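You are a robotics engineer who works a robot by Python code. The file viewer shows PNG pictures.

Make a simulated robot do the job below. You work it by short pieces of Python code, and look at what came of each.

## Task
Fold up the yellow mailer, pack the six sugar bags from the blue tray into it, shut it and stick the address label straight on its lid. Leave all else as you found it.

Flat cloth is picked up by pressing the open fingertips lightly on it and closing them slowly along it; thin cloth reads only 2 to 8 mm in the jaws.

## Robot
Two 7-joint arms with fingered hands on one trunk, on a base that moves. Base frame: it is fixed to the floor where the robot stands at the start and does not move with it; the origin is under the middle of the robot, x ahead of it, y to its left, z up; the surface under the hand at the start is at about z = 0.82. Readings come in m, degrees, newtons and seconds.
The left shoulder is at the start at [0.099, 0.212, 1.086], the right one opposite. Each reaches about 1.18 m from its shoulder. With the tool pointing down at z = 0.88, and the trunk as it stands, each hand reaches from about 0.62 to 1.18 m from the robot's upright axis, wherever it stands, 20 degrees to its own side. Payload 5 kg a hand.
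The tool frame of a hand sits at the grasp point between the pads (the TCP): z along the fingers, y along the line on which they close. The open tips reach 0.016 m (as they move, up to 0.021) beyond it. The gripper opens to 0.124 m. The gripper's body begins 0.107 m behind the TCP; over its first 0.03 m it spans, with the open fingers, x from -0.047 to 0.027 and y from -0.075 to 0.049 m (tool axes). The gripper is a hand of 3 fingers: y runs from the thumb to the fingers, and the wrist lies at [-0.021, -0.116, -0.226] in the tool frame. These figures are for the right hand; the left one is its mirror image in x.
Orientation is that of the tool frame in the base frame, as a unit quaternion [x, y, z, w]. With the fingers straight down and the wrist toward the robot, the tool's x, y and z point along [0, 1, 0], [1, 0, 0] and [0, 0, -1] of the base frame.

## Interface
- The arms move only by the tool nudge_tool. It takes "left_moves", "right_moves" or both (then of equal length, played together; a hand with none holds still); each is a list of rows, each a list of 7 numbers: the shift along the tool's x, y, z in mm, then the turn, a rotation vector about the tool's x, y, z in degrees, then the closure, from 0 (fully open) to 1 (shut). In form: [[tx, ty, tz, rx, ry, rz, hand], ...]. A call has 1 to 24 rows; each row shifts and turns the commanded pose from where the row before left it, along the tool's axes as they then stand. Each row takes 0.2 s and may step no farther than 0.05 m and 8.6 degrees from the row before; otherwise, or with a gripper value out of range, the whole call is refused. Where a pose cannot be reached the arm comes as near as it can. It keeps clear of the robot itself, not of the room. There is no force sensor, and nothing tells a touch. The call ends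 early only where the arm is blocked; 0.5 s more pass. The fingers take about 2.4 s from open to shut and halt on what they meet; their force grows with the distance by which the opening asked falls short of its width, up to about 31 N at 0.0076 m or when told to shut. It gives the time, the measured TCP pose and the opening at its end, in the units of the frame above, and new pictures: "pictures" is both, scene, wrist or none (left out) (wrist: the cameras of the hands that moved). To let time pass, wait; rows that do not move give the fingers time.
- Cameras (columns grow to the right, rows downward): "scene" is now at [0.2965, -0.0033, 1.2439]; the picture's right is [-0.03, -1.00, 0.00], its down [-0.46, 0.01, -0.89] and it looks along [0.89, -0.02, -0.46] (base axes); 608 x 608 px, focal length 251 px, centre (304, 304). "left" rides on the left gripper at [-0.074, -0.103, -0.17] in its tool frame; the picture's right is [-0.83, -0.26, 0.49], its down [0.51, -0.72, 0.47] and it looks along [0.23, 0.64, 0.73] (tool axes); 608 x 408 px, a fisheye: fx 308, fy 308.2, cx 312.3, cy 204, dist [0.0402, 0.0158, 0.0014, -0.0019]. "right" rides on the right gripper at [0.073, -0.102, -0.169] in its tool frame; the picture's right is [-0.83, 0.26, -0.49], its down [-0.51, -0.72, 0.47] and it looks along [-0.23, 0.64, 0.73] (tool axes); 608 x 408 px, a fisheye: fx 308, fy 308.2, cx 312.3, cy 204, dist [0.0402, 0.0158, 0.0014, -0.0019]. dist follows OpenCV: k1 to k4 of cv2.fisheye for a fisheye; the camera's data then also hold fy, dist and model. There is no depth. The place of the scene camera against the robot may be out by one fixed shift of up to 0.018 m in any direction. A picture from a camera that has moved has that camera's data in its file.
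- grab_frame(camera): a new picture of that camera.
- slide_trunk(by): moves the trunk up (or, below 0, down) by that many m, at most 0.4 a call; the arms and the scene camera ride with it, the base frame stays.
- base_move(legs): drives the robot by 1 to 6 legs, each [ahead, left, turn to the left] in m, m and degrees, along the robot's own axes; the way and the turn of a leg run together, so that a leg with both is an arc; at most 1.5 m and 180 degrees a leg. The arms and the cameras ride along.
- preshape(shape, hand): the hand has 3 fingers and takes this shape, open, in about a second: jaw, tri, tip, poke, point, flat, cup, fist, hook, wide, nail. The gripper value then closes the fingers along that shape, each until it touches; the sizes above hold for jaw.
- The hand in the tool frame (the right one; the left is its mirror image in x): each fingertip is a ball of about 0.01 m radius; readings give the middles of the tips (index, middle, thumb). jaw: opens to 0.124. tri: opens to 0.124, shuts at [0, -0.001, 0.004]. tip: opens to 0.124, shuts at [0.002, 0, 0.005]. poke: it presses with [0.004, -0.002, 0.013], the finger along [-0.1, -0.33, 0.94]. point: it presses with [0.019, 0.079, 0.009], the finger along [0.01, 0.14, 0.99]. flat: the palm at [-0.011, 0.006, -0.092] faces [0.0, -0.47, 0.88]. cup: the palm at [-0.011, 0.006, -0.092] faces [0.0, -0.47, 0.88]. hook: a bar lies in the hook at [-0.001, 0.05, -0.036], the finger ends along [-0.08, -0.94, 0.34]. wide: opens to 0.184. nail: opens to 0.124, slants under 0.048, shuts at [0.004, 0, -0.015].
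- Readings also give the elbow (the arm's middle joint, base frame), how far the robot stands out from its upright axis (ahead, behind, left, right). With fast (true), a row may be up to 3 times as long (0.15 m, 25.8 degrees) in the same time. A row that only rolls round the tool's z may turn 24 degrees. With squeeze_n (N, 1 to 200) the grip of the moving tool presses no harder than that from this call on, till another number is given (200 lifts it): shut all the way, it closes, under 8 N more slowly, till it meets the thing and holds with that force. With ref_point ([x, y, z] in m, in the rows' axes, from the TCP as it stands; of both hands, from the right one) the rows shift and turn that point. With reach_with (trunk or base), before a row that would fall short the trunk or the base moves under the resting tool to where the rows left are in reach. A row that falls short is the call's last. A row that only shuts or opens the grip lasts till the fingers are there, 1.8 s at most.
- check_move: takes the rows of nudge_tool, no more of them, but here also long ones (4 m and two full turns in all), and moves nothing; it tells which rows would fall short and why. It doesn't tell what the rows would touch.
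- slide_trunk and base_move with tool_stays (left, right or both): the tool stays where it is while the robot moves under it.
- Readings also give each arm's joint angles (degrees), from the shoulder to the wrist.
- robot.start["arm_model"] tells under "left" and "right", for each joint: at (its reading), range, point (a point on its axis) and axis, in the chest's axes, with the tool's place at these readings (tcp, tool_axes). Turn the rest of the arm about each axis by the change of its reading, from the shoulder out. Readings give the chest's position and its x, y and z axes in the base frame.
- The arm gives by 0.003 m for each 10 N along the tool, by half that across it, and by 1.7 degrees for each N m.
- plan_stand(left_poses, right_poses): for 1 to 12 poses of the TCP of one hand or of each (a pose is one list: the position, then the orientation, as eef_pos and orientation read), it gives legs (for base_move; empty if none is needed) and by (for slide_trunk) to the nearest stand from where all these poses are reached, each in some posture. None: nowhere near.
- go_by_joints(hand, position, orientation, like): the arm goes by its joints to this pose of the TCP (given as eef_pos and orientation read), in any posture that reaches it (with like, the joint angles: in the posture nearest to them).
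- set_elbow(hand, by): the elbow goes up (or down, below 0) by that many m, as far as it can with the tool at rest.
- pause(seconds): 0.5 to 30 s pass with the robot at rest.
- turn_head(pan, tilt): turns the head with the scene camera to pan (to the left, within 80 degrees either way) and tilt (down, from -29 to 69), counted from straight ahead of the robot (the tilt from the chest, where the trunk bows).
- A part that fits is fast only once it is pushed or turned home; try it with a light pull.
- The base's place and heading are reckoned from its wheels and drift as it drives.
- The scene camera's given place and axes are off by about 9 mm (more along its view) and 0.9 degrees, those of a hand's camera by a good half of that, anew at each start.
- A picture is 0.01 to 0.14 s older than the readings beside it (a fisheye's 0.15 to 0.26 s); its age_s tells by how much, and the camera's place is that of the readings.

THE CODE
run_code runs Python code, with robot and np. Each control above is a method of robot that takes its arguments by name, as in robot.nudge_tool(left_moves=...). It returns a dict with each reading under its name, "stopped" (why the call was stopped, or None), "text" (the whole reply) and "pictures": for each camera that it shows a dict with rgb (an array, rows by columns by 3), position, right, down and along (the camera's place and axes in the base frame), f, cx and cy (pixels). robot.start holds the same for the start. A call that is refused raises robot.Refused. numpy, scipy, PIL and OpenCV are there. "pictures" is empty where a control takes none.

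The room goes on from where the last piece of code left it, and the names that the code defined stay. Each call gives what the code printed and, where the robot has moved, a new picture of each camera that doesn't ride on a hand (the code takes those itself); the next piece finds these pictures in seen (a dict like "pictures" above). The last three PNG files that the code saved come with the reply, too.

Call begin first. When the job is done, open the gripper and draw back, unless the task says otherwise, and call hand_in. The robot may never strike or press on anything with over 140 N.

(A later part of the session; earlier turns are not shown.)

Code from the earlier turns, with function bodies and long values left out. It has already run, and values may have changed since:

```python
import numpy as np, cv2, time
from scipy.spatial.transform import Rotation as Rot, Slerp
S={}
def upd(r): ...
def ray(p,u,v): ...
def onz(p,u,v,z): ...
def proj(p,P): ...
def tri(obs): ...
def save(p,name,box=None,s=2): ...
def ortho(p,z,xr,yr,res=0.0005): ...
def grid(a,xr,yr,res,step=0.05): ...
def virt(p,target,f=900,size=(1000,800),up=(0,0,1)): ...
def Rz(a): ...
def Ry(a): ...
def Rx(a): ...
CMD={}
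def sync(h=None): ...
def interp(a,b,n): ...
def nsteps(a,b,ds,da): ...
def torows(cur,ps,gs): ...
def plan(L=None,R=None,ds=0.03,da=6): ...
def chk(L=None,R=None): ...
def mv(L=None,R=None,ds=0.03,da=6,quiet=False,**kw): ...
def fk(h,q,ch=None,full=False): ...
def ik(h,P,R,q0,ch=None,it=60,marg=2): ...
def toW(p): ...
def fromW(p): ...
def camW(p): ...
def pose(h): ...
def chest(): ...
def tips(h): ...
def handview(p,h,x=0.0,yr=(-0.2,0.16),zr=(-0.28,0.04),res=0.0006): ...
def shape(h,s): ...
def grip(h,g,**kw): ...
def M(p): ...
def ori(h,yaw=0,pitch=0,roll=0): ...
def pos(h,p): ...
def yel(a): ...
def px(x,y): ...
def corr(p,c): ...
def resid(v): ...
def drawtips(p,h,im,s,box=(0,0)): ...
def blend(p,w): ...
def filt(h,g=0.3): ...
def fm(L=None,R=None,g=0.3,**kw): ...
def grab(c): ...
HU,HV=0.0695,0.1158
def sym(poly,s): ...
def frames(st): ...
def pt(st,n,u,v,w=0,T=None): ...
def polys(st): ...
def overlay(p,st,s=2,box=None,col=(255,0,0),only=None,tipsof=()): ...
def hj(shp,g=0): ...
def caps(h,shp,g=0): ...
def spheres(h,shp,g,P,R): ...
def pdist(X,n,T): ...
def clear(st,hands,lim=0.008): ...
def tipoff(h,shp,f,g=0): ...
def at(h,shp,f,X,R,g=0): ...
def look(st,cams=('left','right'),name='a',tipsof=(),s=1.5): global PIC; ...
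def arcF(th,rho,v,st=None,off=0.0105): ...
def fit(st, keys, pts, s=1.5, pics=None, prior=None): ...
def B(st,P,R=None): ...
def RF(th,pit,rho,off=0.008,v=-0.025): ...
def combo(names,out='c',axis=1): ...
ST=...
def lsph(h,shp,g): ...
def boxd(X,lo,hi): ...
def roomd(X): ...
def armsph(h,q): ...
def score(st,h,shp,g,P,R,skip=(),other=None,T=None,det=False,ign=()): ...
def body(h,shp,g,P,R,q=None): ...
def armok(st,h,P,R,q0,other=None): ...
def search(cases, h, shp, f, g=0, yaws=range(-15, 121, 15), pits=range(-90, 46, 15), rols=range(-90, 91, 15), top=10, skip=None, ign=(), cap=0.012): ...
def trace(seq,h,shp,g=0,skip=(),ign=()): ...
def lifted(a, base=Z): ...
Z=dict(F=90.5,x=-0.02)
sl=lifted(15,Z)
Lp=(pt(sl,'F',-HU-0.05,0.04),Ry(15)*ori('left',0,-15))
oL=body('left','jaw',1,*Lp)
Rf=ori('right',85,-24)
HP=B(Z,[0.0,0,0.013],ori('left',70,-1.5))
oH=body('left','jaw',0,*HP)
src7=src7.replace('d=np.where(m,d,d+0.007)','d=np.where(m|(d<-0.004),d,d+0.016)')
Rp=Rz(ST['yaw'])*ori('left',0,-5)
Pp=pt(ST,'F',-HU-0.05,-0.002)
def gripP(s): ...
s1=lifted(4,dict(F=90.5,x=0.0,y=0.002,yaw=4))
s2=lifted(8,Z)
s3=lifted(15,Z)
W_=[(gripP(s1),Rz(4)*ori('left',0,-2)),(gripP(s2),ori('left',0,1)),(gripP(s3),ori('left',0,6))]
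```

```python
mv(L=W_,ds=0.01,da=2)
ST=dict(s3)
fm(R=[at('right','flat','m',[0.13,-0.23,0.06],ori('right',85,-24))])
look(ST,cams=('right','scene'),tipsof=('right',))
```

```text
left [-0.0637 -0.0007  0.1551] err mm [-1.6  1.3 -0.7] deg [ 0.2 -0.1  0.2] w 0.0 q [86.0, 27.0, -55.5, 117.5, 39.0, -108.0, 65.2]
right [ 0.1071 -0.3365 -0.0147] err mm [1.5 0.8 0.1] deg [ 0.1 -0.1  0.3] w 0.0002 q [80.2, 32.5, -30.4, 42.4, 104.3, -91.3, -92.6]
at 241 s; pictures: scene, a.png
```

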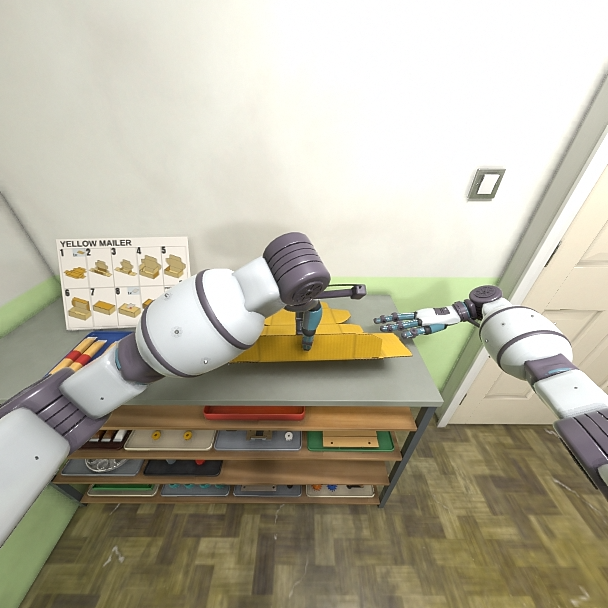

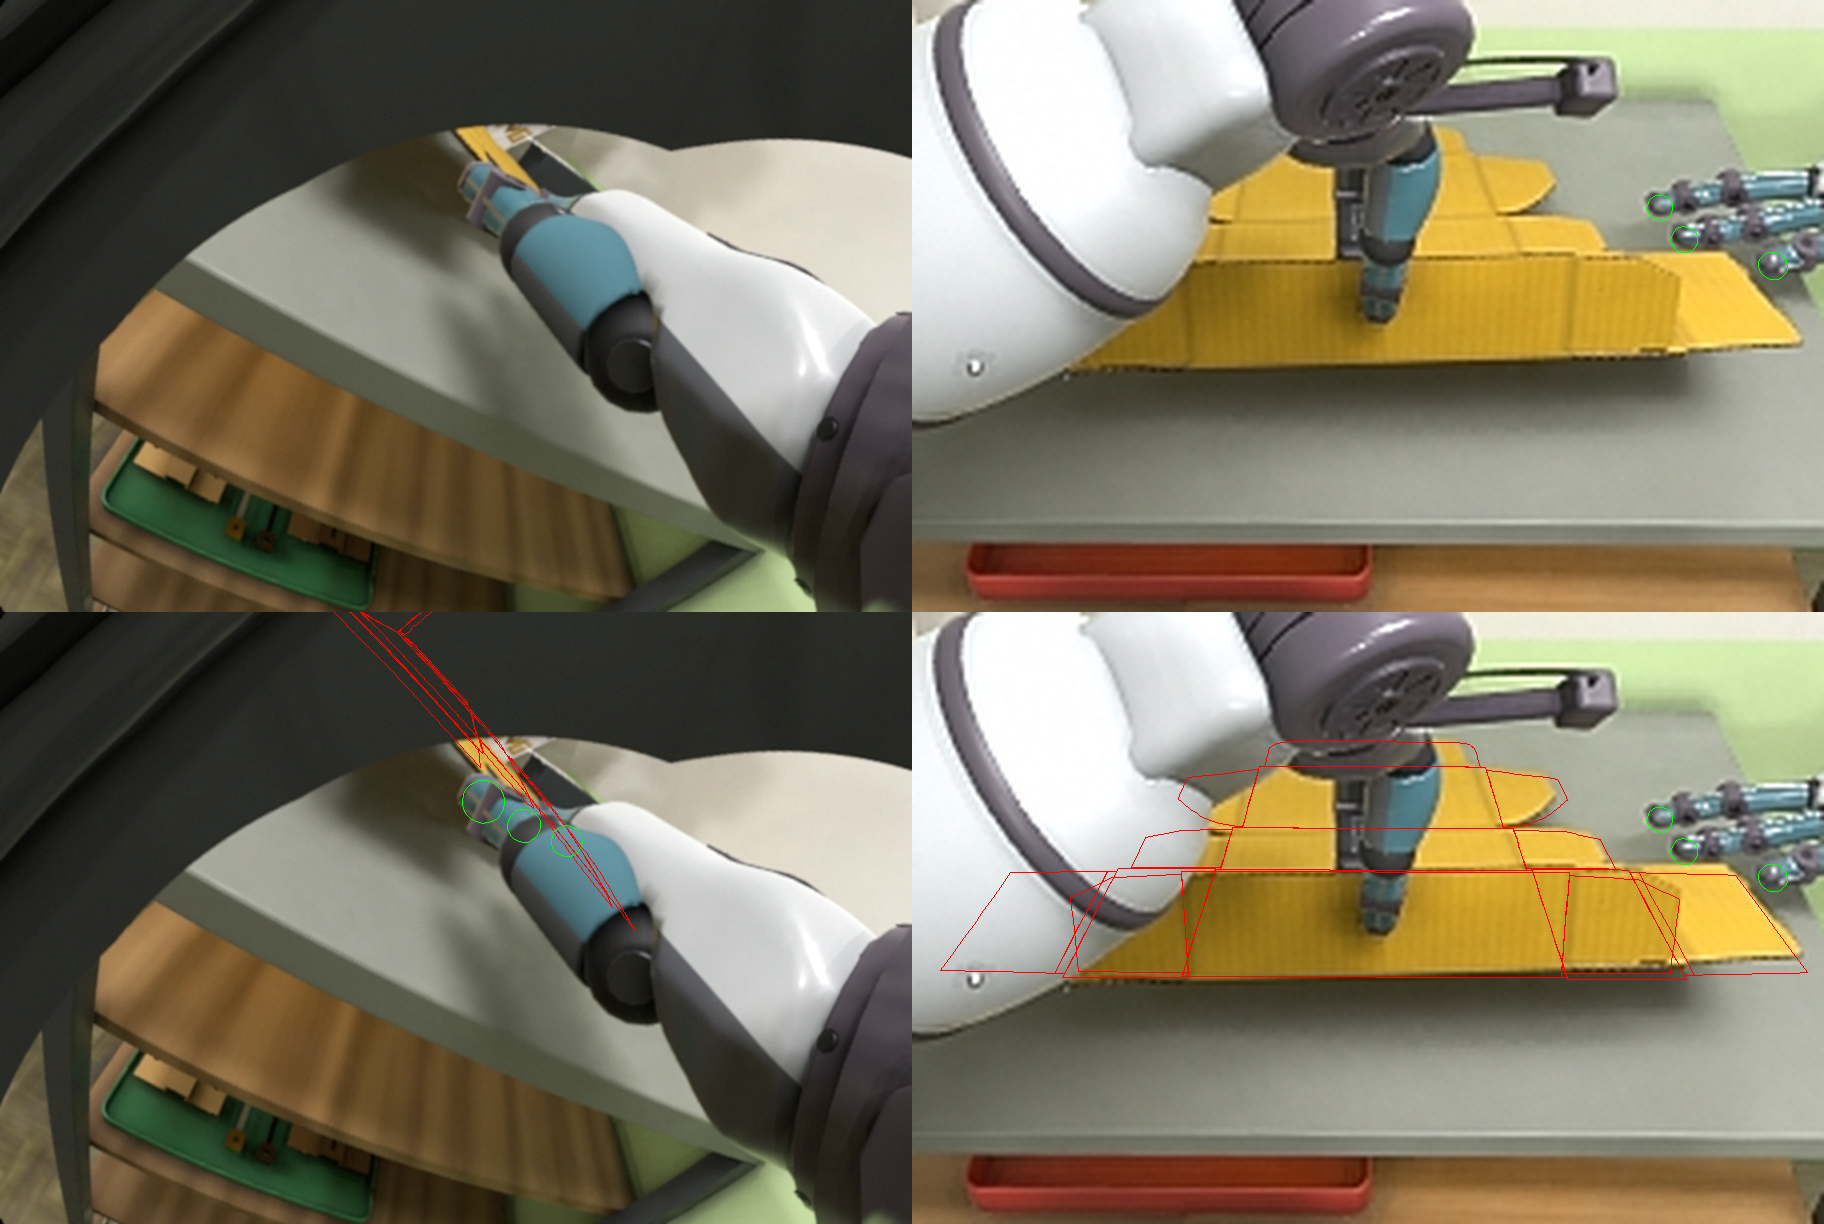

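```python
Z=dict(F=90.5,x=-0.04,yaw=2)
s3=lifted(16,Z); oL=body('left','jaw',1,gripP(s3),ori('left',0,6))
Rf=ori('right',88,-29)
trace([('under %.2f'%v,s3,at('right','flat','m',[0.172,v,z],Rf),oL) for v,z in ((-0.22,0.03),(-0.2,0.013),(-0.15,0.013),(-0.09,0.013))],'right','flat',skip=('m3',))
HP=B(Z,[0.005,0,0.013],ori('left',75,-1.5)); oH=body('left','jaw',0,*HP)
def Rlid(ro,pit=-29,yaw=88):
    R0=ori('right',yaw,pit); f=R0.apply([0,0.8,0.6]); return Rot.from_rotvec(-f*np.radians(ro))*R0
for Bv,ro,pit in ((12,0,-29),(20,15,-31),(30,28,-34),(45,42,-36),(62,55,-36)):
    s=dict(Z,B=Bv,L=3); X=pt(s,'L',HU+0.143,-0.09,-0.009)
    trace([('B%d'%Bv,s,at('right','flat','m',X,Rlid(ro,pit)),oH)],'right','flat',skip=('m3',)); print('   ',X,score(s,'left','jaw',0,*HP,('i3','m3','t3')))
```

```text
under -0.22 13 t1-room arm 92 IKFAIL [  89.   24.  -31.   19.  102.  -96. -106.]
under -0.20 -4 t1-room arm 70 IKFAIL [  88.   23.  -29.   19.  101.  -95. -107.]
under -0.15 -4 t1-room arm 48 IKFAIL [  88.   20.  -29.   19.  100.  -92. -106.]
under -0.09 -4 t1-room arm 21  [  87.   16.  -30.   20.  100.  -89. -104.]
B12 -11 m2-Wr arm 33  [  86.   18.  -33.   25.  103.  -88. -101.]
    [ 0.1739 -0.0826  0.0256] (np.float64(0.012615945071882018), 't3-base')
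B20 -11 i2-Wr arm 42  [  83.   19.  -30.   33.  104.  -84. -111.]
    [ 0.1691 -0.0828  0.0451] (np.float64(0.012615945071882018), 't3-base')
B30 -12 m1-Wr arm 41  [  79.   21.  -26.   40.  106.  -81. -120.]
    [ 0.1593 -0.0831  0.0681] (np.float64(0.012615945071882018), 't3-base')
B45 -12 m1-Wr arm 46  [  74.   23.  -22.   51.  108.  -77. -127.]
    [ 0.1377 -0.0839  0.0986] (np.float64(0.012615945071882018), 't3-base')
B62 -12 m1-Wr arm 50  [  69.   26.  -19.   64.  108.  -73. -133.]
    [ 0.1045 -0.085   0.1251] (np.float64(0.012615945071882018), 't3-base')
at 241 s; pictures: none, as the robot has not moved
```

```python
def onpanel(st,n,u,v,zdir,ydir,w=0,tau=0,psi=0):
    # tool pose with z, y given in the flat blank's axes; psi about the panel normal, tau about tool x
    T=frames(st)[n]; z=np.array(zdir,float); y=np.array(ydir,float); Rm=Rz(psi)*Rot.from_matrix(np.array([np.cross(y,z),y,z]).T)*Rx(tau)
    return pt(st,n,u,v,w),Rot.from_matrix(T[:3,:3])*Rm
def lidg(s,w=0,v=-0.092,tau=-5,psi=0,rho=0.103): return onpanel(s,'L',HU+rho,v,(0,1,0),(0,0,-1),w,tau,psi)
s20=lifted(20,Z); oL=body('left','jaw',1,gripP(s20),ori('left',0,8))
print(ik('left',gripP(s20),ori('left',0,8),S['left_joint angles']))
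print(lidg(s20)[1].apply([0,0,1]))
for psi in (0,-20,20):
  print('psi',psi)
  trace([('in %.2f'%v,s20,lidg(s20,0.005,v,psi=psi),oL) for v in (-0.19,-0.14,-0.092)],'right','jaw',0.8)
  trace([('B%d'%b,dict(Z,B=b),lidg(dict(Z,B=b),psi=psi),oH if b<83 else None) for b in (38,60,82,105,127)],'right','jaw',0.97,skip=('i3','m3','t3'),ign=('L','Wr'))
```

```text
(array([  88.4031,   25.5206,  -53.304 ,  116.7385,   43.1864, -111.6663,   65.0402]), np.float64(2.8715411193388023e-06))
[-0.0646  0.9945 -0.0819]
psi 0
in -0.19 16 m1-room arm 118 IKFAIL [  86.   53.  -60.   96.   96.  -66. -170.]
in -0.14 6 m3-Wr arm 89 IKFAIL [ 136.   45. -133.   99.   94.  -10. -170.]
in -0.09 6 m3-L arm 94  [ 121.   18. -144.   46.    8.   76.  -94.]
B38 13 m2-B arm 76  [ 70.  38. -44.  83.  93. -50.  85.]
B60 13 m2-B arm 62  [ 62.  40. -39.  92.  92. -36.  69.]
B82 13 m2-B arm 48  [ 51.  37. -30.  97. 103. -27.  37.]
B105 -38 wrist-room arm -5  [ 40.  24. -13.  96. 117. -37.  -5.]
B127 -40 wrist-room arm -46  [ 37.  13.  -2.  90. 126. -54. -36.]
psi -20
in -0.19 21 m1-room arm 169 IKFAIL [  49.   65.  -32.   96.   94.  -64. -170.]
in -0.14 6 m3-Wr arm 64 IKFAIL [ 128.   48. -126.   98.   83.  -21. -170.]
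in -0.09 -5 palm-Ber arm 127 IKFAIL [ 133.   53. -126.   98.   85.  -26. -170.]
B38 -4 palm-Ber arm 51  [ 67.  42. -51.  91.  90. -27. 104.]
B60 -4 palm-Ber arm 27  [ 55.  39. -39.  94. 105. -18.  66.]
B82 -40 wrist-room arm -21  [ 42.  23. -16.  92. 118. -31.  23.]
B105 -40 wrist-room arm -50  [ 39.  10.  -3.  86. 127. -51.  -9.]
B127 -40 wrist-room arm -50  [ 42.   5.   2.  77. 133. -72. -33.]
psi 20
in -0.19 10 m1-room arm 56 IKFAIL [  64.   17.   -2.   92.   90. -113. -170.]
in -0.14 6 i3-Wr arm 33 IKFAIL [  64.   14.   -4.   93.   87. -113. -170.]
in -0.09 6 m3-L arm 20 IKFAIL [  65.   12.   -6.   93.   84. -113. -170.]
B38 17 m2-B arm 110  [ 78.  33. -45.  74.  90. -69.  72.]
B60 17 m2-B arm 108  [ 70.  39. -42.  90.  84. -52.  66.]
B82 17 m2-B arm 99  [ 60.  43. -38. 101.  80. -34.  54.]
B105 17 m2-B arm 68  [ 49.  44. -34. 105.  97. -16.  18.]
B127 -14 wrist-room arm 16  [ 33.  25. -11. 103. 117. -32. -34.]
at 241 s; pictures: none, as the robot has not moved
```

```python
def trace(seq,h,shp,g=0,skip=(),ign=(),q=None):
    q=q if q is not None else S[h+'_joint angles']
    for lab,st,(P,R),o in seq:
        b=score(st,h,shp,g,P,R,skip,o,ign=ign); q,e,d=armok(st,h,P,R,q,o); print(lab,'%.0f %s arm %.0f'%(b[0]*1000,b[1],d*1000),'IKFAIL' if e>1e-3 else '',q.round(0))
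    return q
qs=[70,38,-44,83,93,-50,85]
trace([('in %.2f'%v,s20,lidg(s20,0.005,v,psi=0),oL) for v in (-0.20,-0.14,-0.092)],'right','jaw',0.8,q=qs)
for psi,tau in ((30,0),(35,8),(45,8)):
  print(psi,tau)
  trace([('B%d'%b,dict(Z,B=b),lidg(dict(Z,B=b),psi=psi,tau=tau),oH if b<83 else None) for b in (80,105,127)],'right','jaw',0.97,skip=('i3','m3','t3'),q=qs,ign=('L',))
for b in (38,60,70,80): print(b,score(dict(Z,B=b,L=3),'left','jaw',0,*HP,('i3','m3','t3')),score(dict(Z,B=b,L=3),'left','jaw',0,*HP,ign=('base',)))
```

```text
in -0.20 16 m1-room arm 88  [  94.   26.  -54.   36.  107. -100.  103.]
in -0.14 6 m3-Wr arm 57  [ 92.  25. -54.  42. 107. -96. 108.]
in -0.09 6 m3-L arm 32  [ 91.  23. -54.  46. 107. -93. 112.]
30 0
B80 5 i2-Wr arm 126  [ 69.  45. -45.  98.  82. -44.  52.]
B105 5 i2-Wr arm 112  [ 57.  49. -41. 108.  77. -21.  37.]
B127 5 i2-Wr arm 56  [ 67.  58. -67. 109.  68.  15.  35.]
35 8
B80 7 t2-Wr arm 114  [ 73.  42. -45.  92.  89. -55.  44.]
B105 7 t2-Wr arm 114  [ 61.  48. -41. 106.  81. -33.  33.]
B127 7 t2-Wr arm 87  [ 51.  51. -40. 111.  93. -12.   1.]
45 8
B80 3 palm-Wr arm 109  [ 79.  42. -50.  93.  82. -60.  48.]
B105 3 palm-Wr arm 109  [ 67.  50. -47. 110.  65. -38.  47.]
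B127 3 palm-Wr arm 109  [ 52.  52. -41. 116.  43. -18.  47.]
38 (np.float64(0.012615945071882018), 't3-base') (np.float64(-0.0013840549281179827), 't3-room')
60 (np.float64(0.012615945071882018), 't3-base') (np.float64(-0.0013840549281179827), 't3-room')
70 (np.float64(0.012615945071882018), 't3-base') (np.float64(-0.0013840549281179827), 't3-room')
80 (np.float64(0.012615945071882018), 't3-base') (np.float64(-0.0013840549281179827), 't3-room')
at 241 s; pictures: none, as the robot has not moved
```

```python
def Rzy(z,y):
    z=np.array(z,float); z/=np.linalg.norm(z); y=np.array(y,float); y-=z*(y@z); y/=np.linalg.norm(y); return Rot.from_matrix(np.array([np.cross(y,z),y,z]).T)
fm(R=[at('right','flat','m',[0.12,-0.30,0.09],ori('right',85,-24)),([0.02,-0.36,0.17],ori('right',70,-25))])
shape('right','jaw'); grip('right',0.78)
mv(L=[(gripP(s20),ori('left',1,7))],ds=0.01,da=2); ST=dict(s20)
G0=lidg(s20,0.005,-0.24)
Wr=[([0.05,-0.34,0.2],Rzy([0,1,-0.5],[1,0,0])),([0.10,-0.30,0.16],Rzy([0,1,-0.2],[0.5,0,-0.8])),(G0[0]+[0,0,0.03],G0[1])]
chk(R=Wr)
fm(R=Wr)
look(ST,cams=('right','scene'),tipsof=('right',))
```

```text
right [ 0.0191 -0.3588  0.168 ] err mm [-0.9  1.2 -2. ] deg [-0.2 -0.1  0.2] w 0.0002 q [67.0, 52.0, -20.3, 84.8, 110.6, -76.8, -59.2]
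left [-0.0683 -0.0053  0.1883] err mm [-1.2 -1.6 -0.5] deg [ 0.2 -0.3  0.1] w 0.0001 q [93.9, 29.0, -60.1, 117.6, 47.1, -106.8, 69.2]
every row is in reach
right fingertips at the last pose, as now bent (base frame): [[0.991, -0.245, 0.891], [0.969, -0.251, 0.899], [0.999, -0.242, 0.938]]
right [ 0.1535 -0.234   0.0933] err mm [ 0.8  0.1 -0.6] deg [ 0.1  0.3 -0.3] w 0.0274 q [96.3, 27.9, -55.3, 33.4, 108.7, -103.0, 101.5]
at 256 s; pictures: scene, a.png
```

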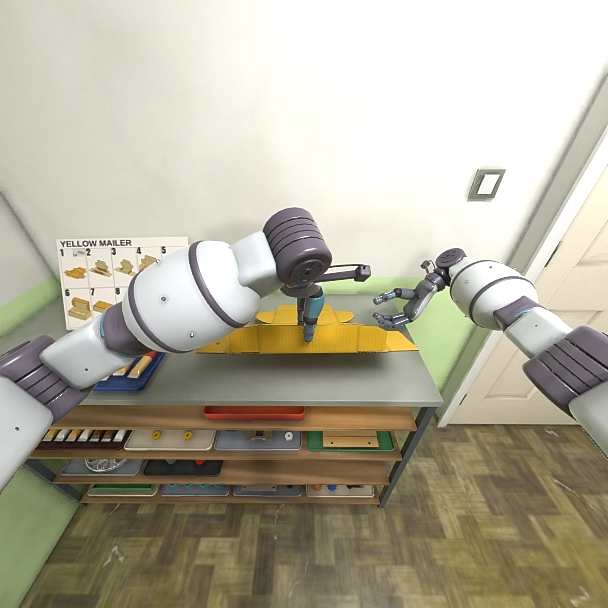

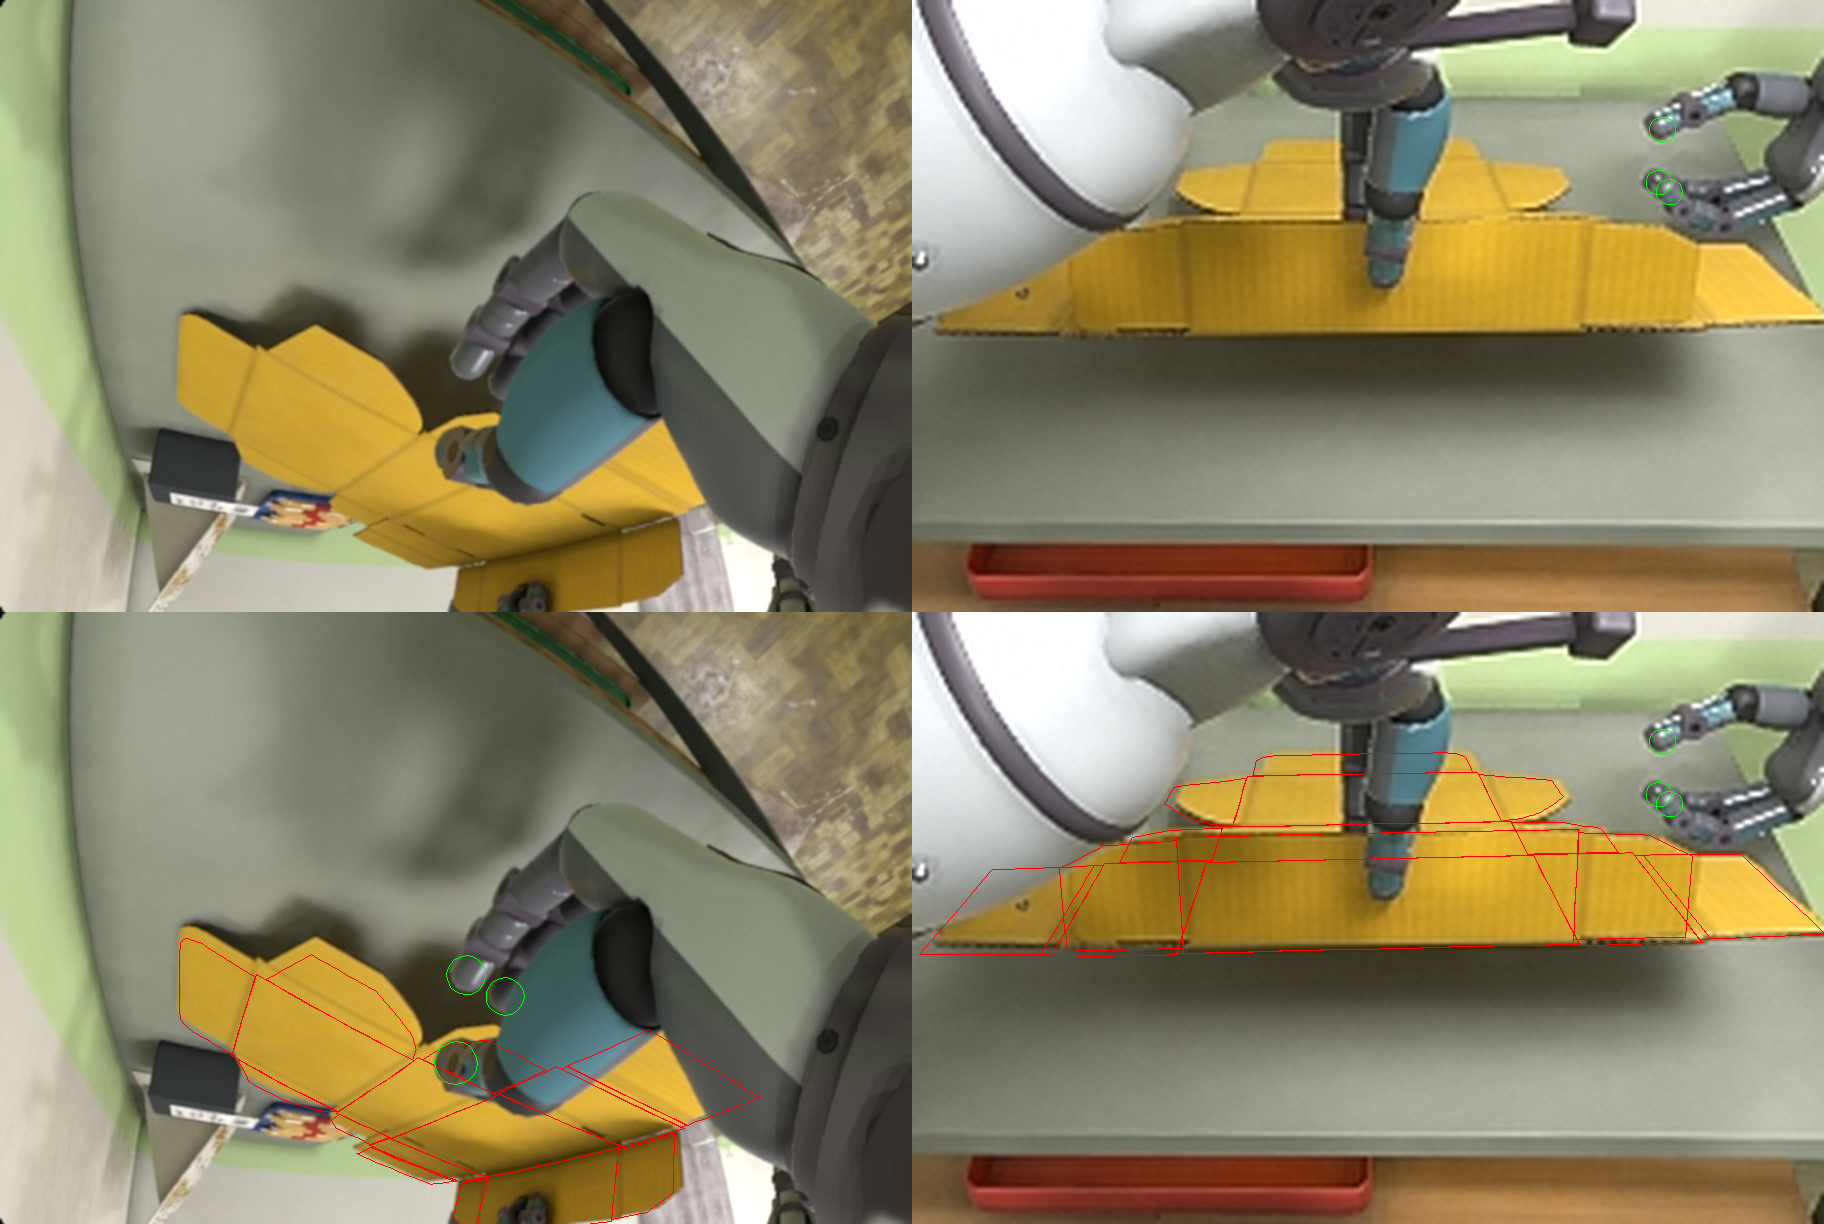

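```python
ST=fit(ST,['x','y','z','yaw','pit','B'],[('right','Wr',.247,-.166,317,324),('right','Wr',.2,-.166,387,367),('right','Wr',.1435,-.1044,422,432),('right','L',.2762,-.1044,262,348),('right','T',.337,-.094,186,314),('right','F',-.0695,-.112,620,530),('right','Fer',-.0725,-.1775,681,521),('right','Il',.0635,.2628,355,533),('right','F',-.0695,.112,484,563)])
print(pt(ST,'T',.3426,0),pt(ST,'L',.1725,-.09))
oL=body('left','jaw',1,*CMD['left'])
trace([('in %.2f'%v,ST,lidg(ST,0.003,v,psi=0),oL) for v in (-0.20,-0.14,-0.092)],'right','jaw',0.78)
fm(R=[lidg(ST,0.003,-0.22)],ds=0.015)
fm(R=[lidg(ST,0.003,-0.092)],ds=0.015)
look(ST,cams=('right','scene'),tipsof=('right',))
```

```text
{'x': -0.0168, 'y': -0.0074, 'z': 0.1108, 'yaw': 0.7, 'pit': 24.4, 'B': 6.6} res [ 2.   1.5 -0.2 -2.6 -1.3  0.6 -1.4  0.6  0.1 -0.2  0.9  1.8 -1.1 -1.5 -0.3  0.4  1.2  0.2]
[ 0.3065 -0.0035 -0.0004] [ 0.1456 -0.0954  0.0516]
in -0.20 4 m1-room arm 92  [ 92.  29. -55.  39. 109. -97. 102.]
in -0.14 4 m1-room arm 60  [ 91.  27. -55.  45. 108. -93. 108.]
in -0.09 4 m1-room arm 33  [ 90.  25. -55.  48. 108. -90. 111.]
right [ 0.1474 -0.2256  0.0545] err mm [-0.7 -0.2  0. ] deg [-0.2 -0.1  0.3] w 0.0274 q [92.3, 29.1, -54.1, 37.7, 107.7, -98.0, 100.7]
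right [ 0.1445 -0.0964  0.0554] err mm [-2.1  1.   0.9] deg [-0.3 -0.  -0.1] w 0.0283 q [90.6, 25.8, -56.5, 48.8, 108.5, -89.7, 111.6]
at 259 s; pictures: scene, a.png
```

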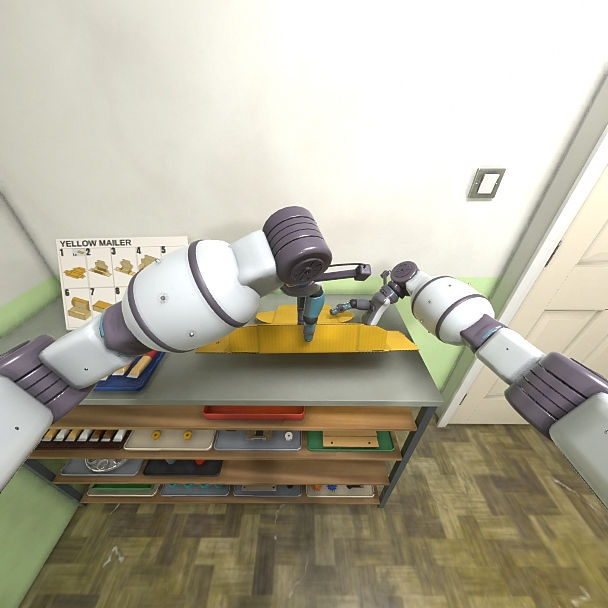

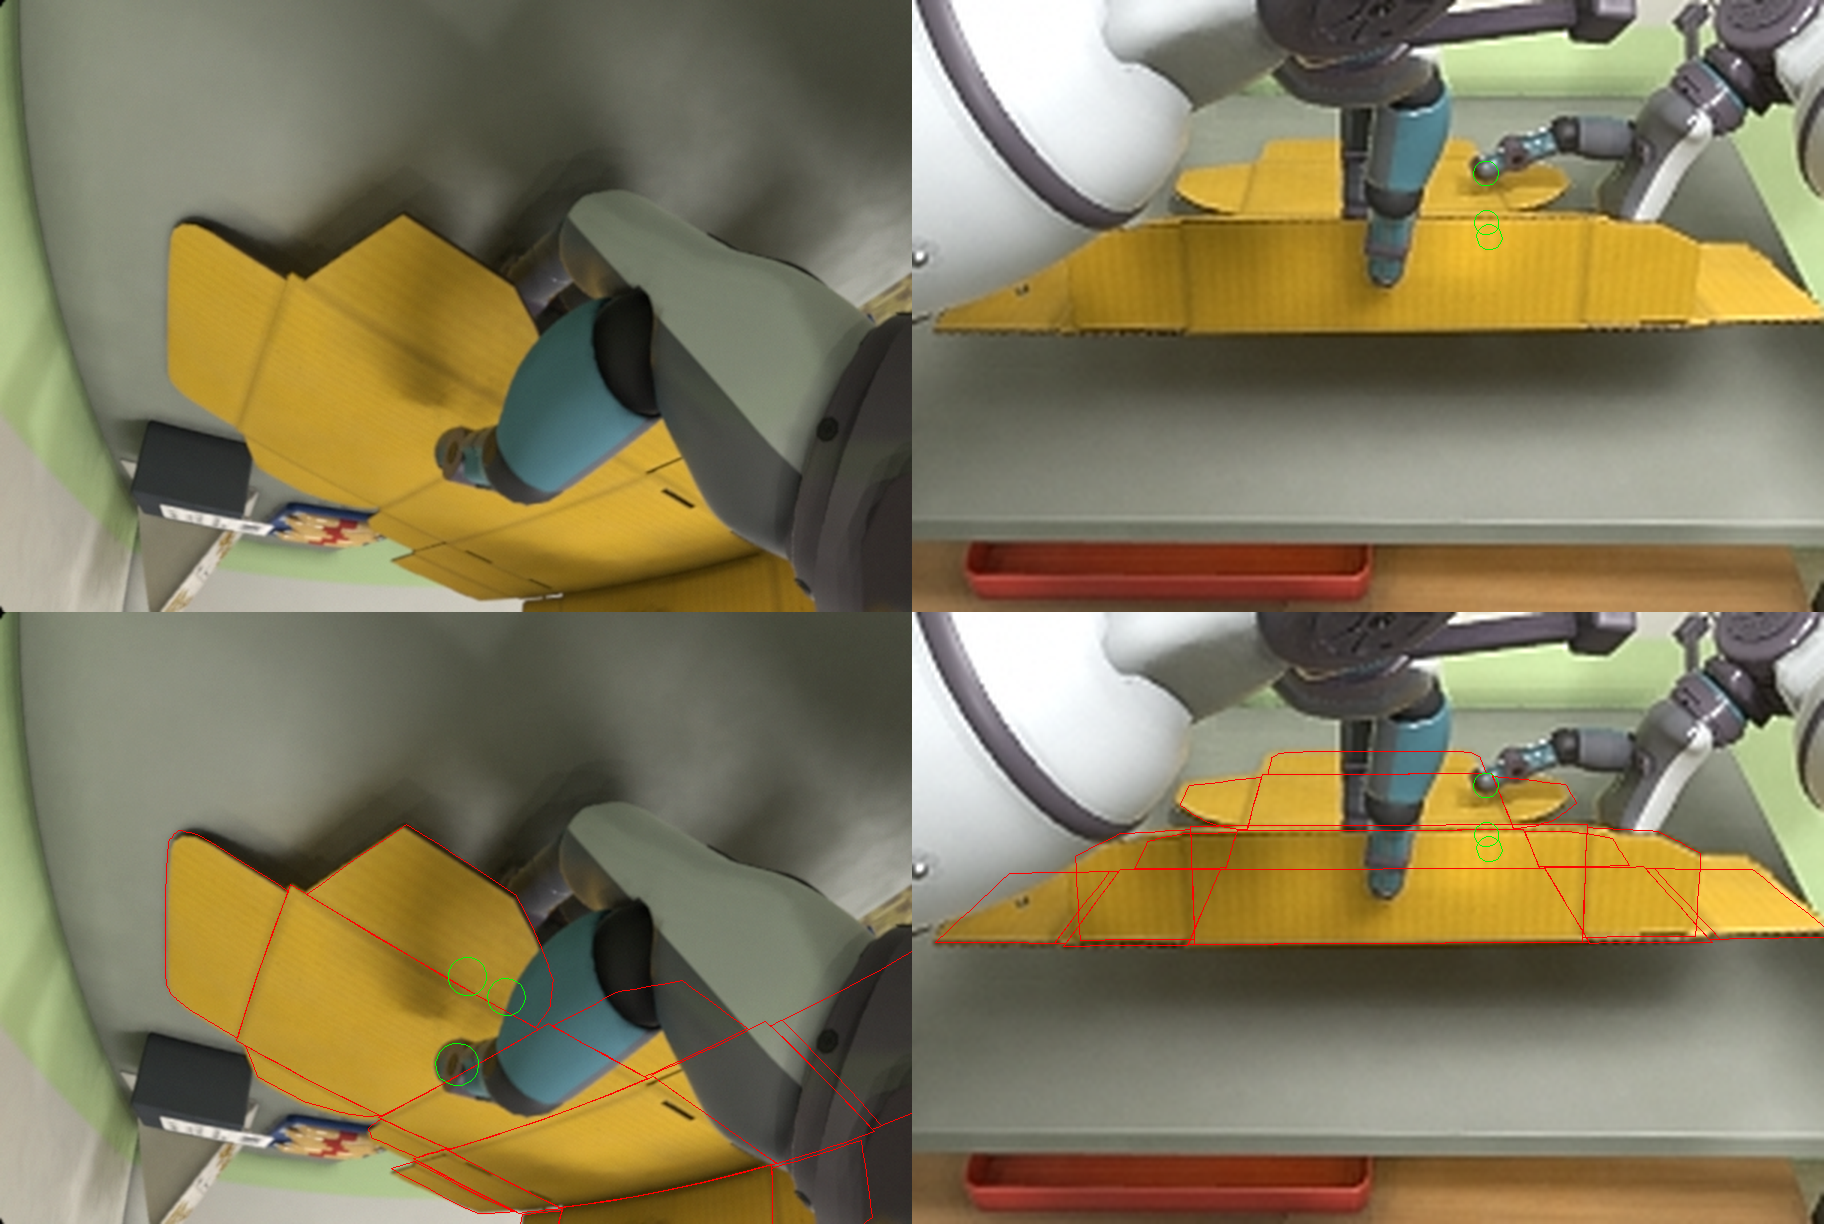

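```python
mv(R=[lidg(ST,0.001,-0.092)]); grip('right',1.0,squeeze_n=15); grip('right',1.0); print(S['right_fingertips'])
def tilt(p,Bv,xf=-0.108,y=-0.005,yaw=0.5,F=90.5):
    return dict(F=F,B=Bv,pit=-p,z=HU*np.sin(np.radians(p)),x=xf+HU*np.cos(np.radians(p)),y=y,yaw=yaw)
def lerp(a,b,t): return {k:a.get(k,0)*(1-t)+b.get(k,0)*t for k in set(a)|set(b)}
sA=dict(ST); sB=tilt(12.5,7)
# left grip point in the wall's own coordinates
TF=frames(sA)['F']; gl=np.linalg.inv(TF)@np.r_[CMD['left'][0],1]; print(gl)
Ls=[];Rs_=[]
for t in np.linspace(0,1,7)[1:]:
    s=lerp(sA,sB,t); Ls.append((pt(s,'F',*gl[:3])+[0,0,0.002*t],ori('left',0.7,7+(-15-7)*t))); Rs_.append(lidg(s,0.001)); print(pt(s,'T',.3426,0)[2].round(3),pt(s,'L',.1725,-.09))
mv(L=Ls,R=Rs_,ds=0.012,da=3); ST=sB
look(ST,cams=('right','left'),tipsof=('right',))
```

```text
right [ 0.1449 -0.0971  0.0548] err mm [-1.1  0.4  2.2] deg [-0.3 -0.  -0.1] w 0.0271 q [90.5, 25.8, -56.5, 48.7, 108.5, -89.7, 111.5]
[[0.0083, 0.0063, 0.0052], [-0.0148, 0.0063, 0.0048], [0.0001, -0.0124, 0.0022]]
[-0.1188  0.0043 -0.0084  1.    ]
0.019 [ 0.1473 -0.0951  0.0534]
0.04 [ 0.1469 -0.0947  0.0557]
0.061 [ 0.1446 -0.0944  0.0582]
0.082 [ 0.1402 -0.0941  0.0609]
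0.102 [ 0.1339 -0.0938  0.0634]
0.122 [ 0.1256 -0.0936  0.0655]
left [-0.127  -0.0029  0.05  ] err mm [-0.5 -1.5  0.5] deg [-0.  -0.1  0.1] w 0.0 q [83.6, 36.0, -80.7, 131.7, 9.1, -96.6, 83.7]
right [ 0.1256 -0.0956  0.067 ] err mm [0.3 0.  0.6] deg [-0.   0.2  0.1] w 0.0001 q [79.0, 37.4, -51.6, 76.6, 98.6, -61.0, 98.0]
at 266 s; pictures: scene, a.png
```

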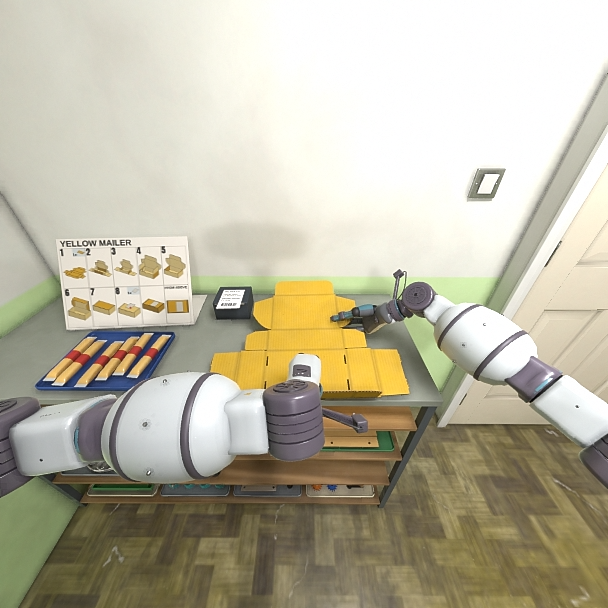

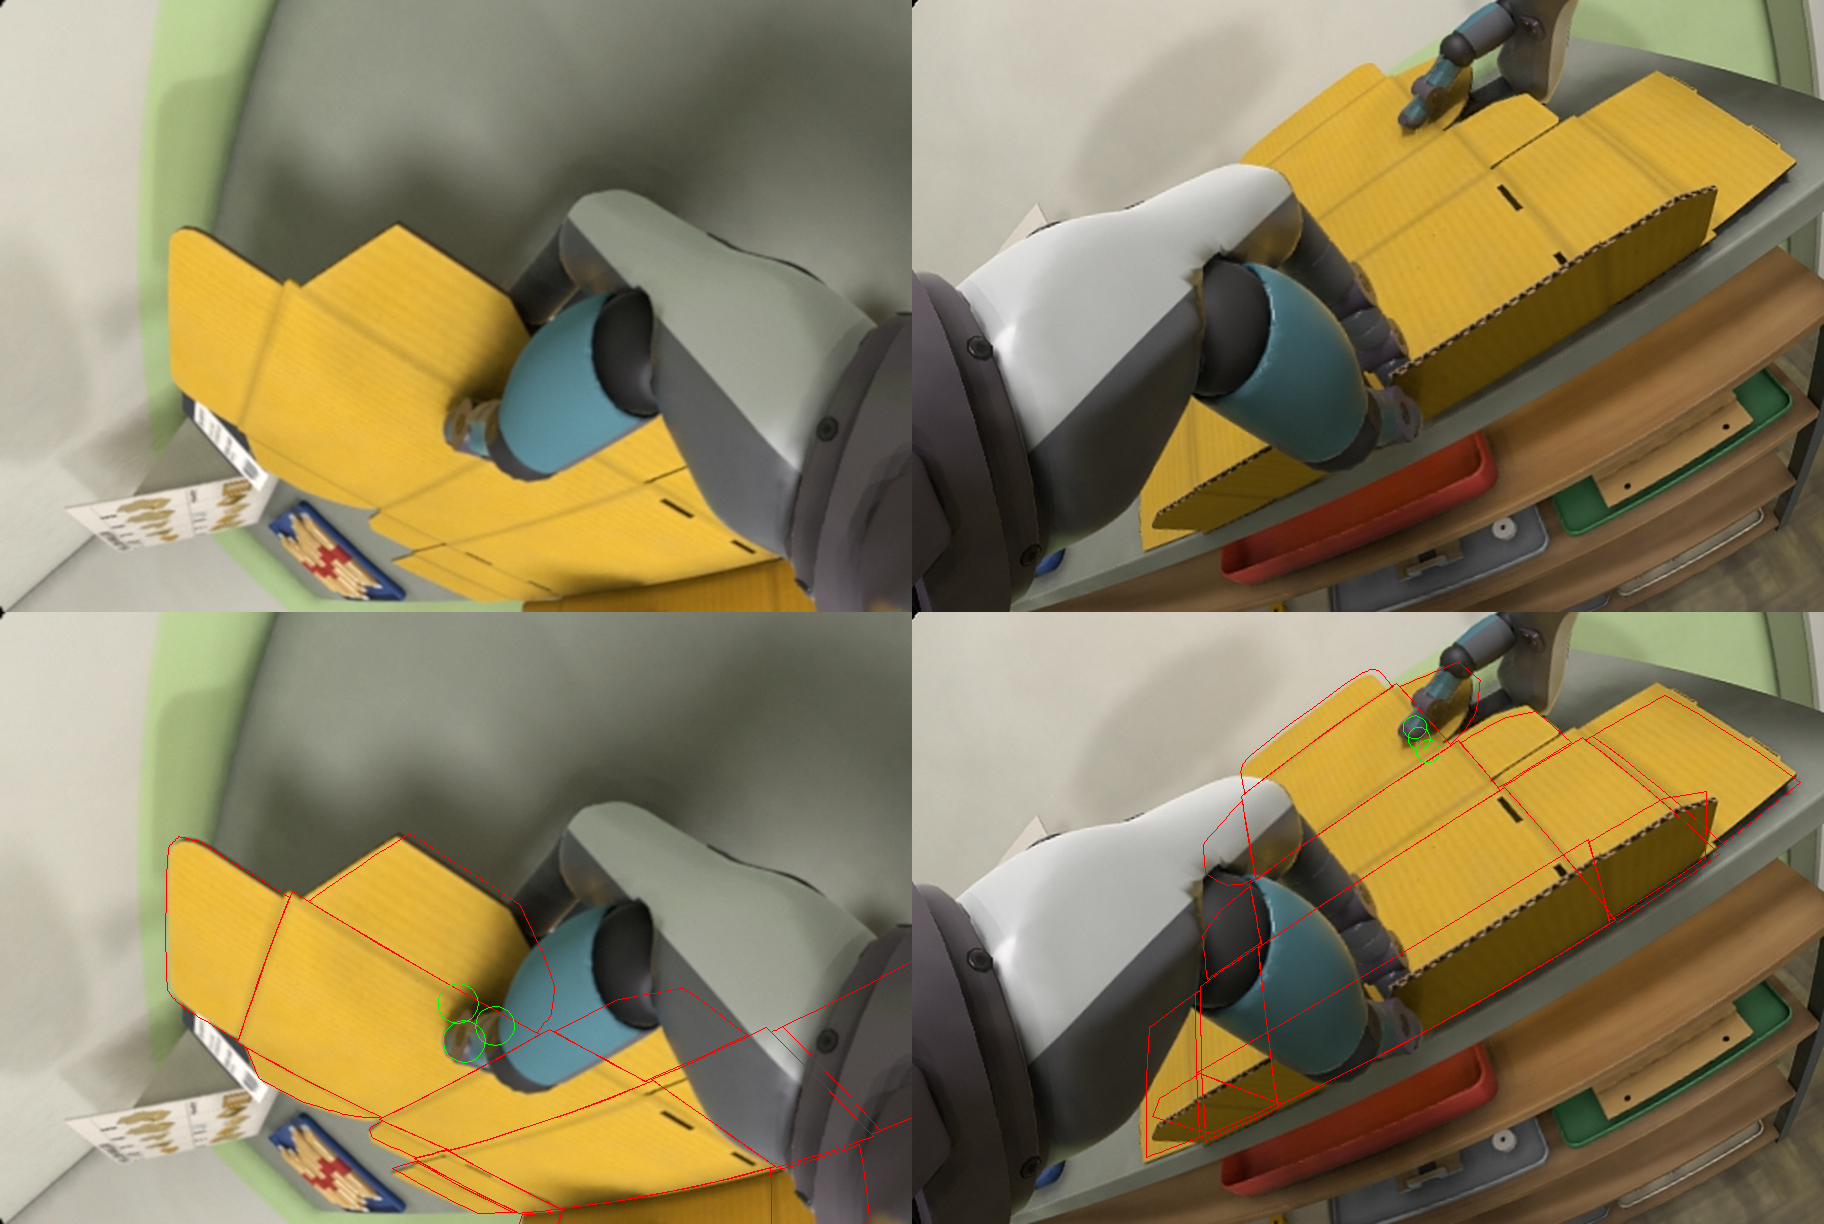

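```python
d=np.array([0.010,0,0]); mv(L=[(CMD['left'][0]+d+[0,0,-0.001],None)],R=[(CMD['right'][0]+d,None)],ds=0.005)
ST=tilt(13,5,xf=-0.098,y=-0.006,yaw=0.3,F=88)
grip('left',0.6)
fm(L=[(CMD['left'][0]+[-0.015,0,0.07],None),([-0.06,0.03,0.16],ori('left',40,-10))])
grip('left',0.0)
fm(L=[([-0.025,-0.005,0.13],ori('left',75,-1.5)),([-0.025,-0.005,0.05],None)])
look(ST,cams=('right','left'),tipsof=('right',))
```

```text
left [-0.117  -0.002   0.0492] err mm [-0.5 -0.6  0.7] deg [0.  0.  0.2] w 0.0 q [83.7, 36.0, -80.3, 130.5, 9.5, -95.5, 83.1]
right [ 0.134  -0.0947  0.0666] err mm [-1.2  0.9  0.2] deg [0.1 0.4 0.1] w 0.0001 q [79.6, 36.3, -51.4, 74.4, 98.8, -61.7, 96.9]
left [-0.0594  0.0293  0.1605] err mm [ 0.6 -0.7  0.5] deg [0.  0.2 0.1] w 0.0489 q [96.9, 49.2, -71.7, 123.3, 53.4, -59.8, 37.3]
left [-0.0254 -0.0039  0.0498] err mm [-0.4  1.1 -0.2] deg [ 0.2 -0.1  0.2] w 0.1238 q [96.2, 39.3, -77.5, 100.8, 84.4, -54.6, -18.0]
at 276 s; pictures: scene, a.png
```

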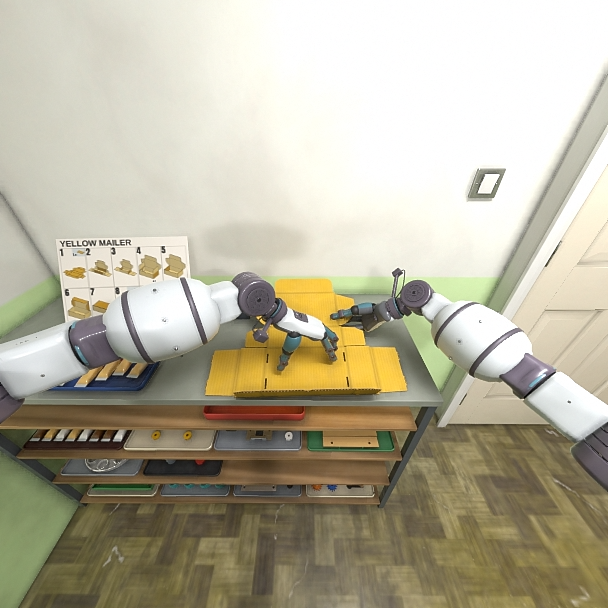

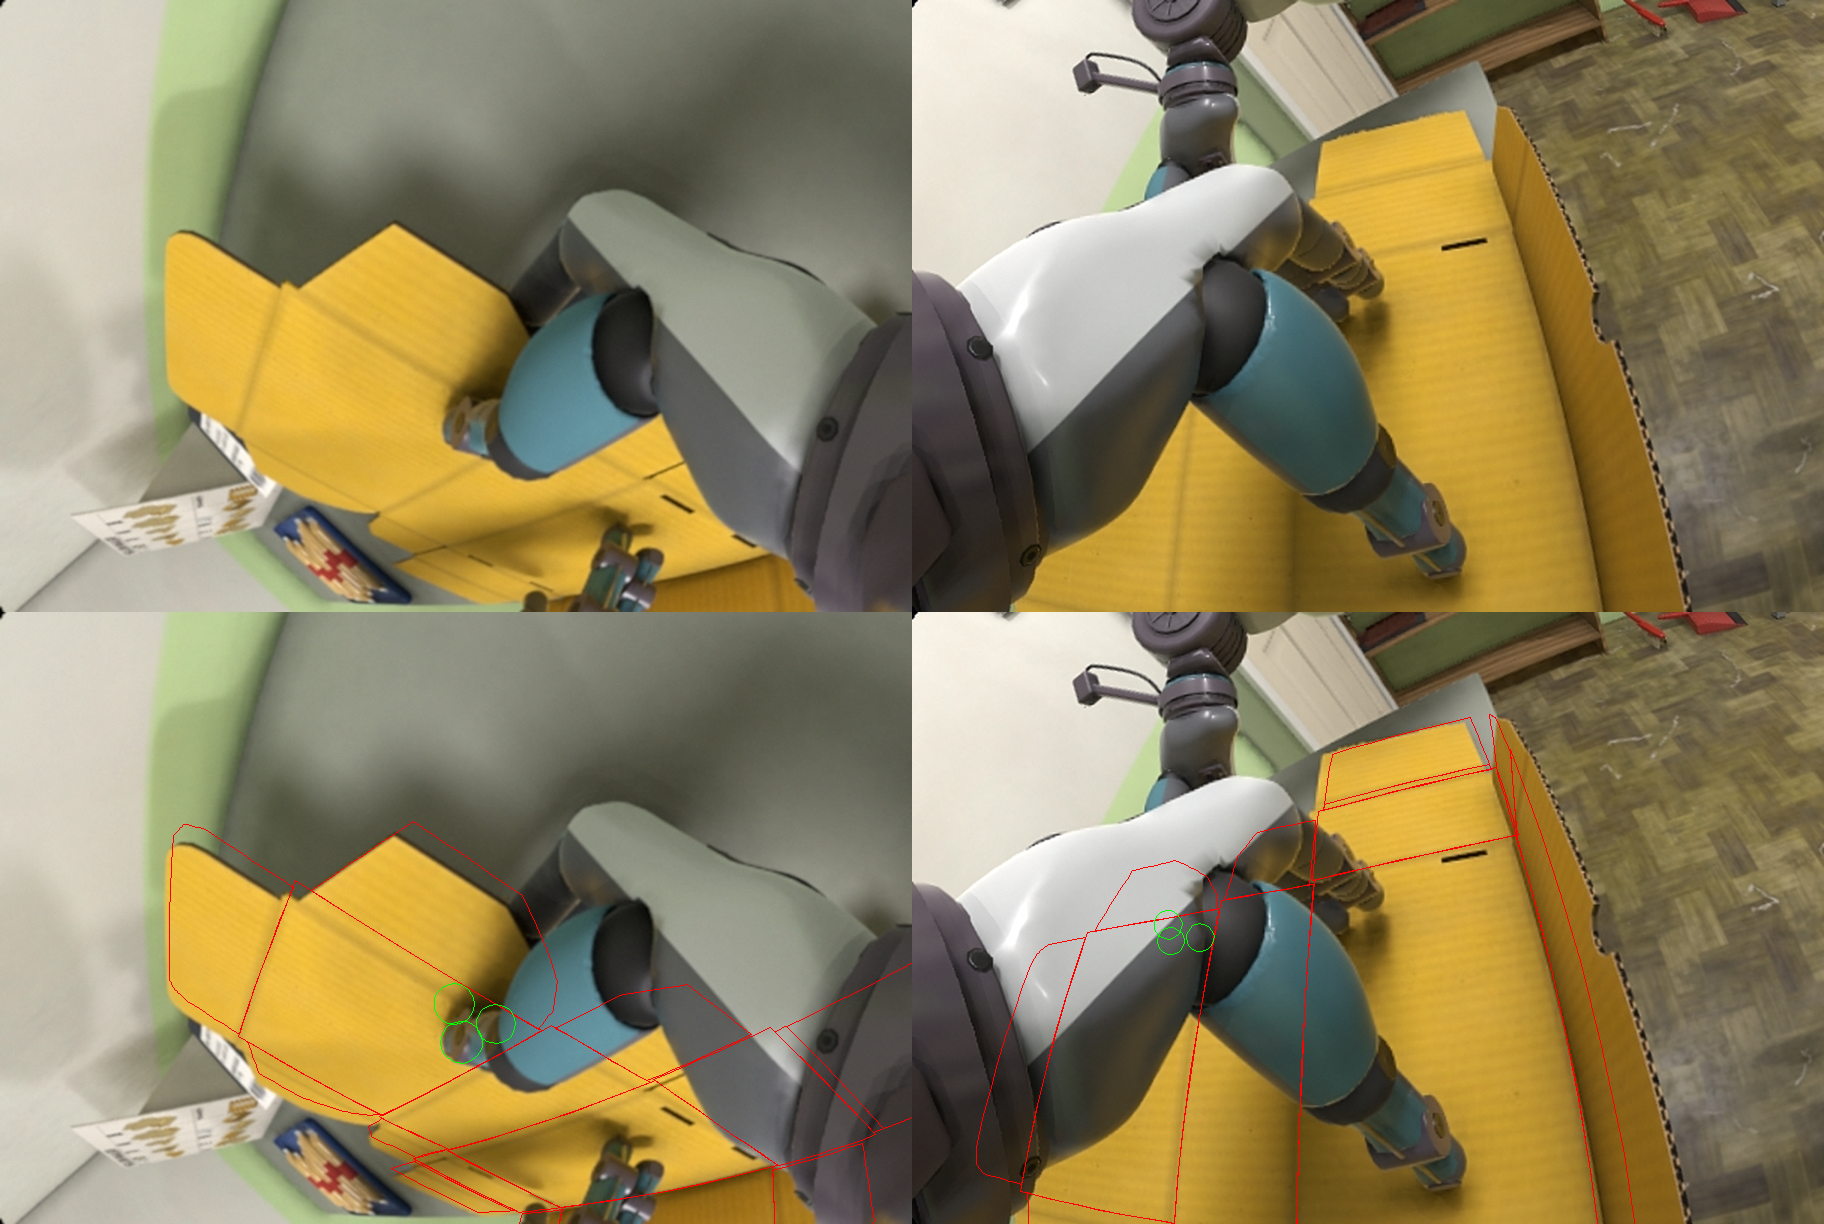

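```python
sA=dict(ST,F=79); sB=tilt(0,40,xf=-0.098,y=-0.006,yaw=0.3,F=79)
mv(L=[([-0.025,-0.005,0.040],None)],ds=0.005)
Ls=[];Rs_=[]
for t in np.linspace(0,1,7)[1:]:
    s=lerp(sA,sB,t); Ls.append(([-0.025,-0.005,0.040-0.030*t],None)); Rs_.append(lidg(s,0.001))
mv(L=Ls,R=Rs_,ds=0.005,da=2.5); ST=sB; print(tips('left')[:,2])
mv(R=[lidg(dict(ST,B=b),0.001) for b in (48,56,64,72,80)],ds=0.008,da=3); ST['B']=80; print(tips('left')[:,2],S['right_fingertips'])
look(ST,cams=('right','left'),tipsof=('right',))
```

```text
left [-0.0262 -0.005   0.0411] err mm [-1.2  0.   1.1] deg [-0.2 -0.2  0. ] w 0.1238 q [95.4, 39.3, -77.6, 100.6, 83.8, -53.8, -18.3]
left [-0.0248 -0.0044  0.0146] err mm [0.2 0.6 4.6] deg [-0.3 -0.3  0.4] w 0.1238 q [93.9, 39.1, -78.5, 99.4, 82.9, -51.6, -19.4]
right [ 0.118  -0.0971  0.0679] err mm [-1.8  0.1 -0.1] deg [-0.1  0.1  0. ] w 0.0001 q [72.1, 39.9, -48.1, 83.8, 94.3, -45.6, 85.2]
[0.0129 0.0125 0.0105]
right [ 0.0576 -0.0975  0.1037] err mm [-0.8  0.1  1.1] deg [-0.  -0.3 -0.1] w 0.0001 q [52.8, 39.0, -32.5, 96.2, 101.8, -24.5, 41.1]
[0.0147 0.0135 0.0118] [[0.01, 0.0056, 0.0056], [-0.0154, 0.0083, 0.0051], [0.0002, -0.0123, 0.0031]]
at 284 s; pictures: scene, a.png
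```

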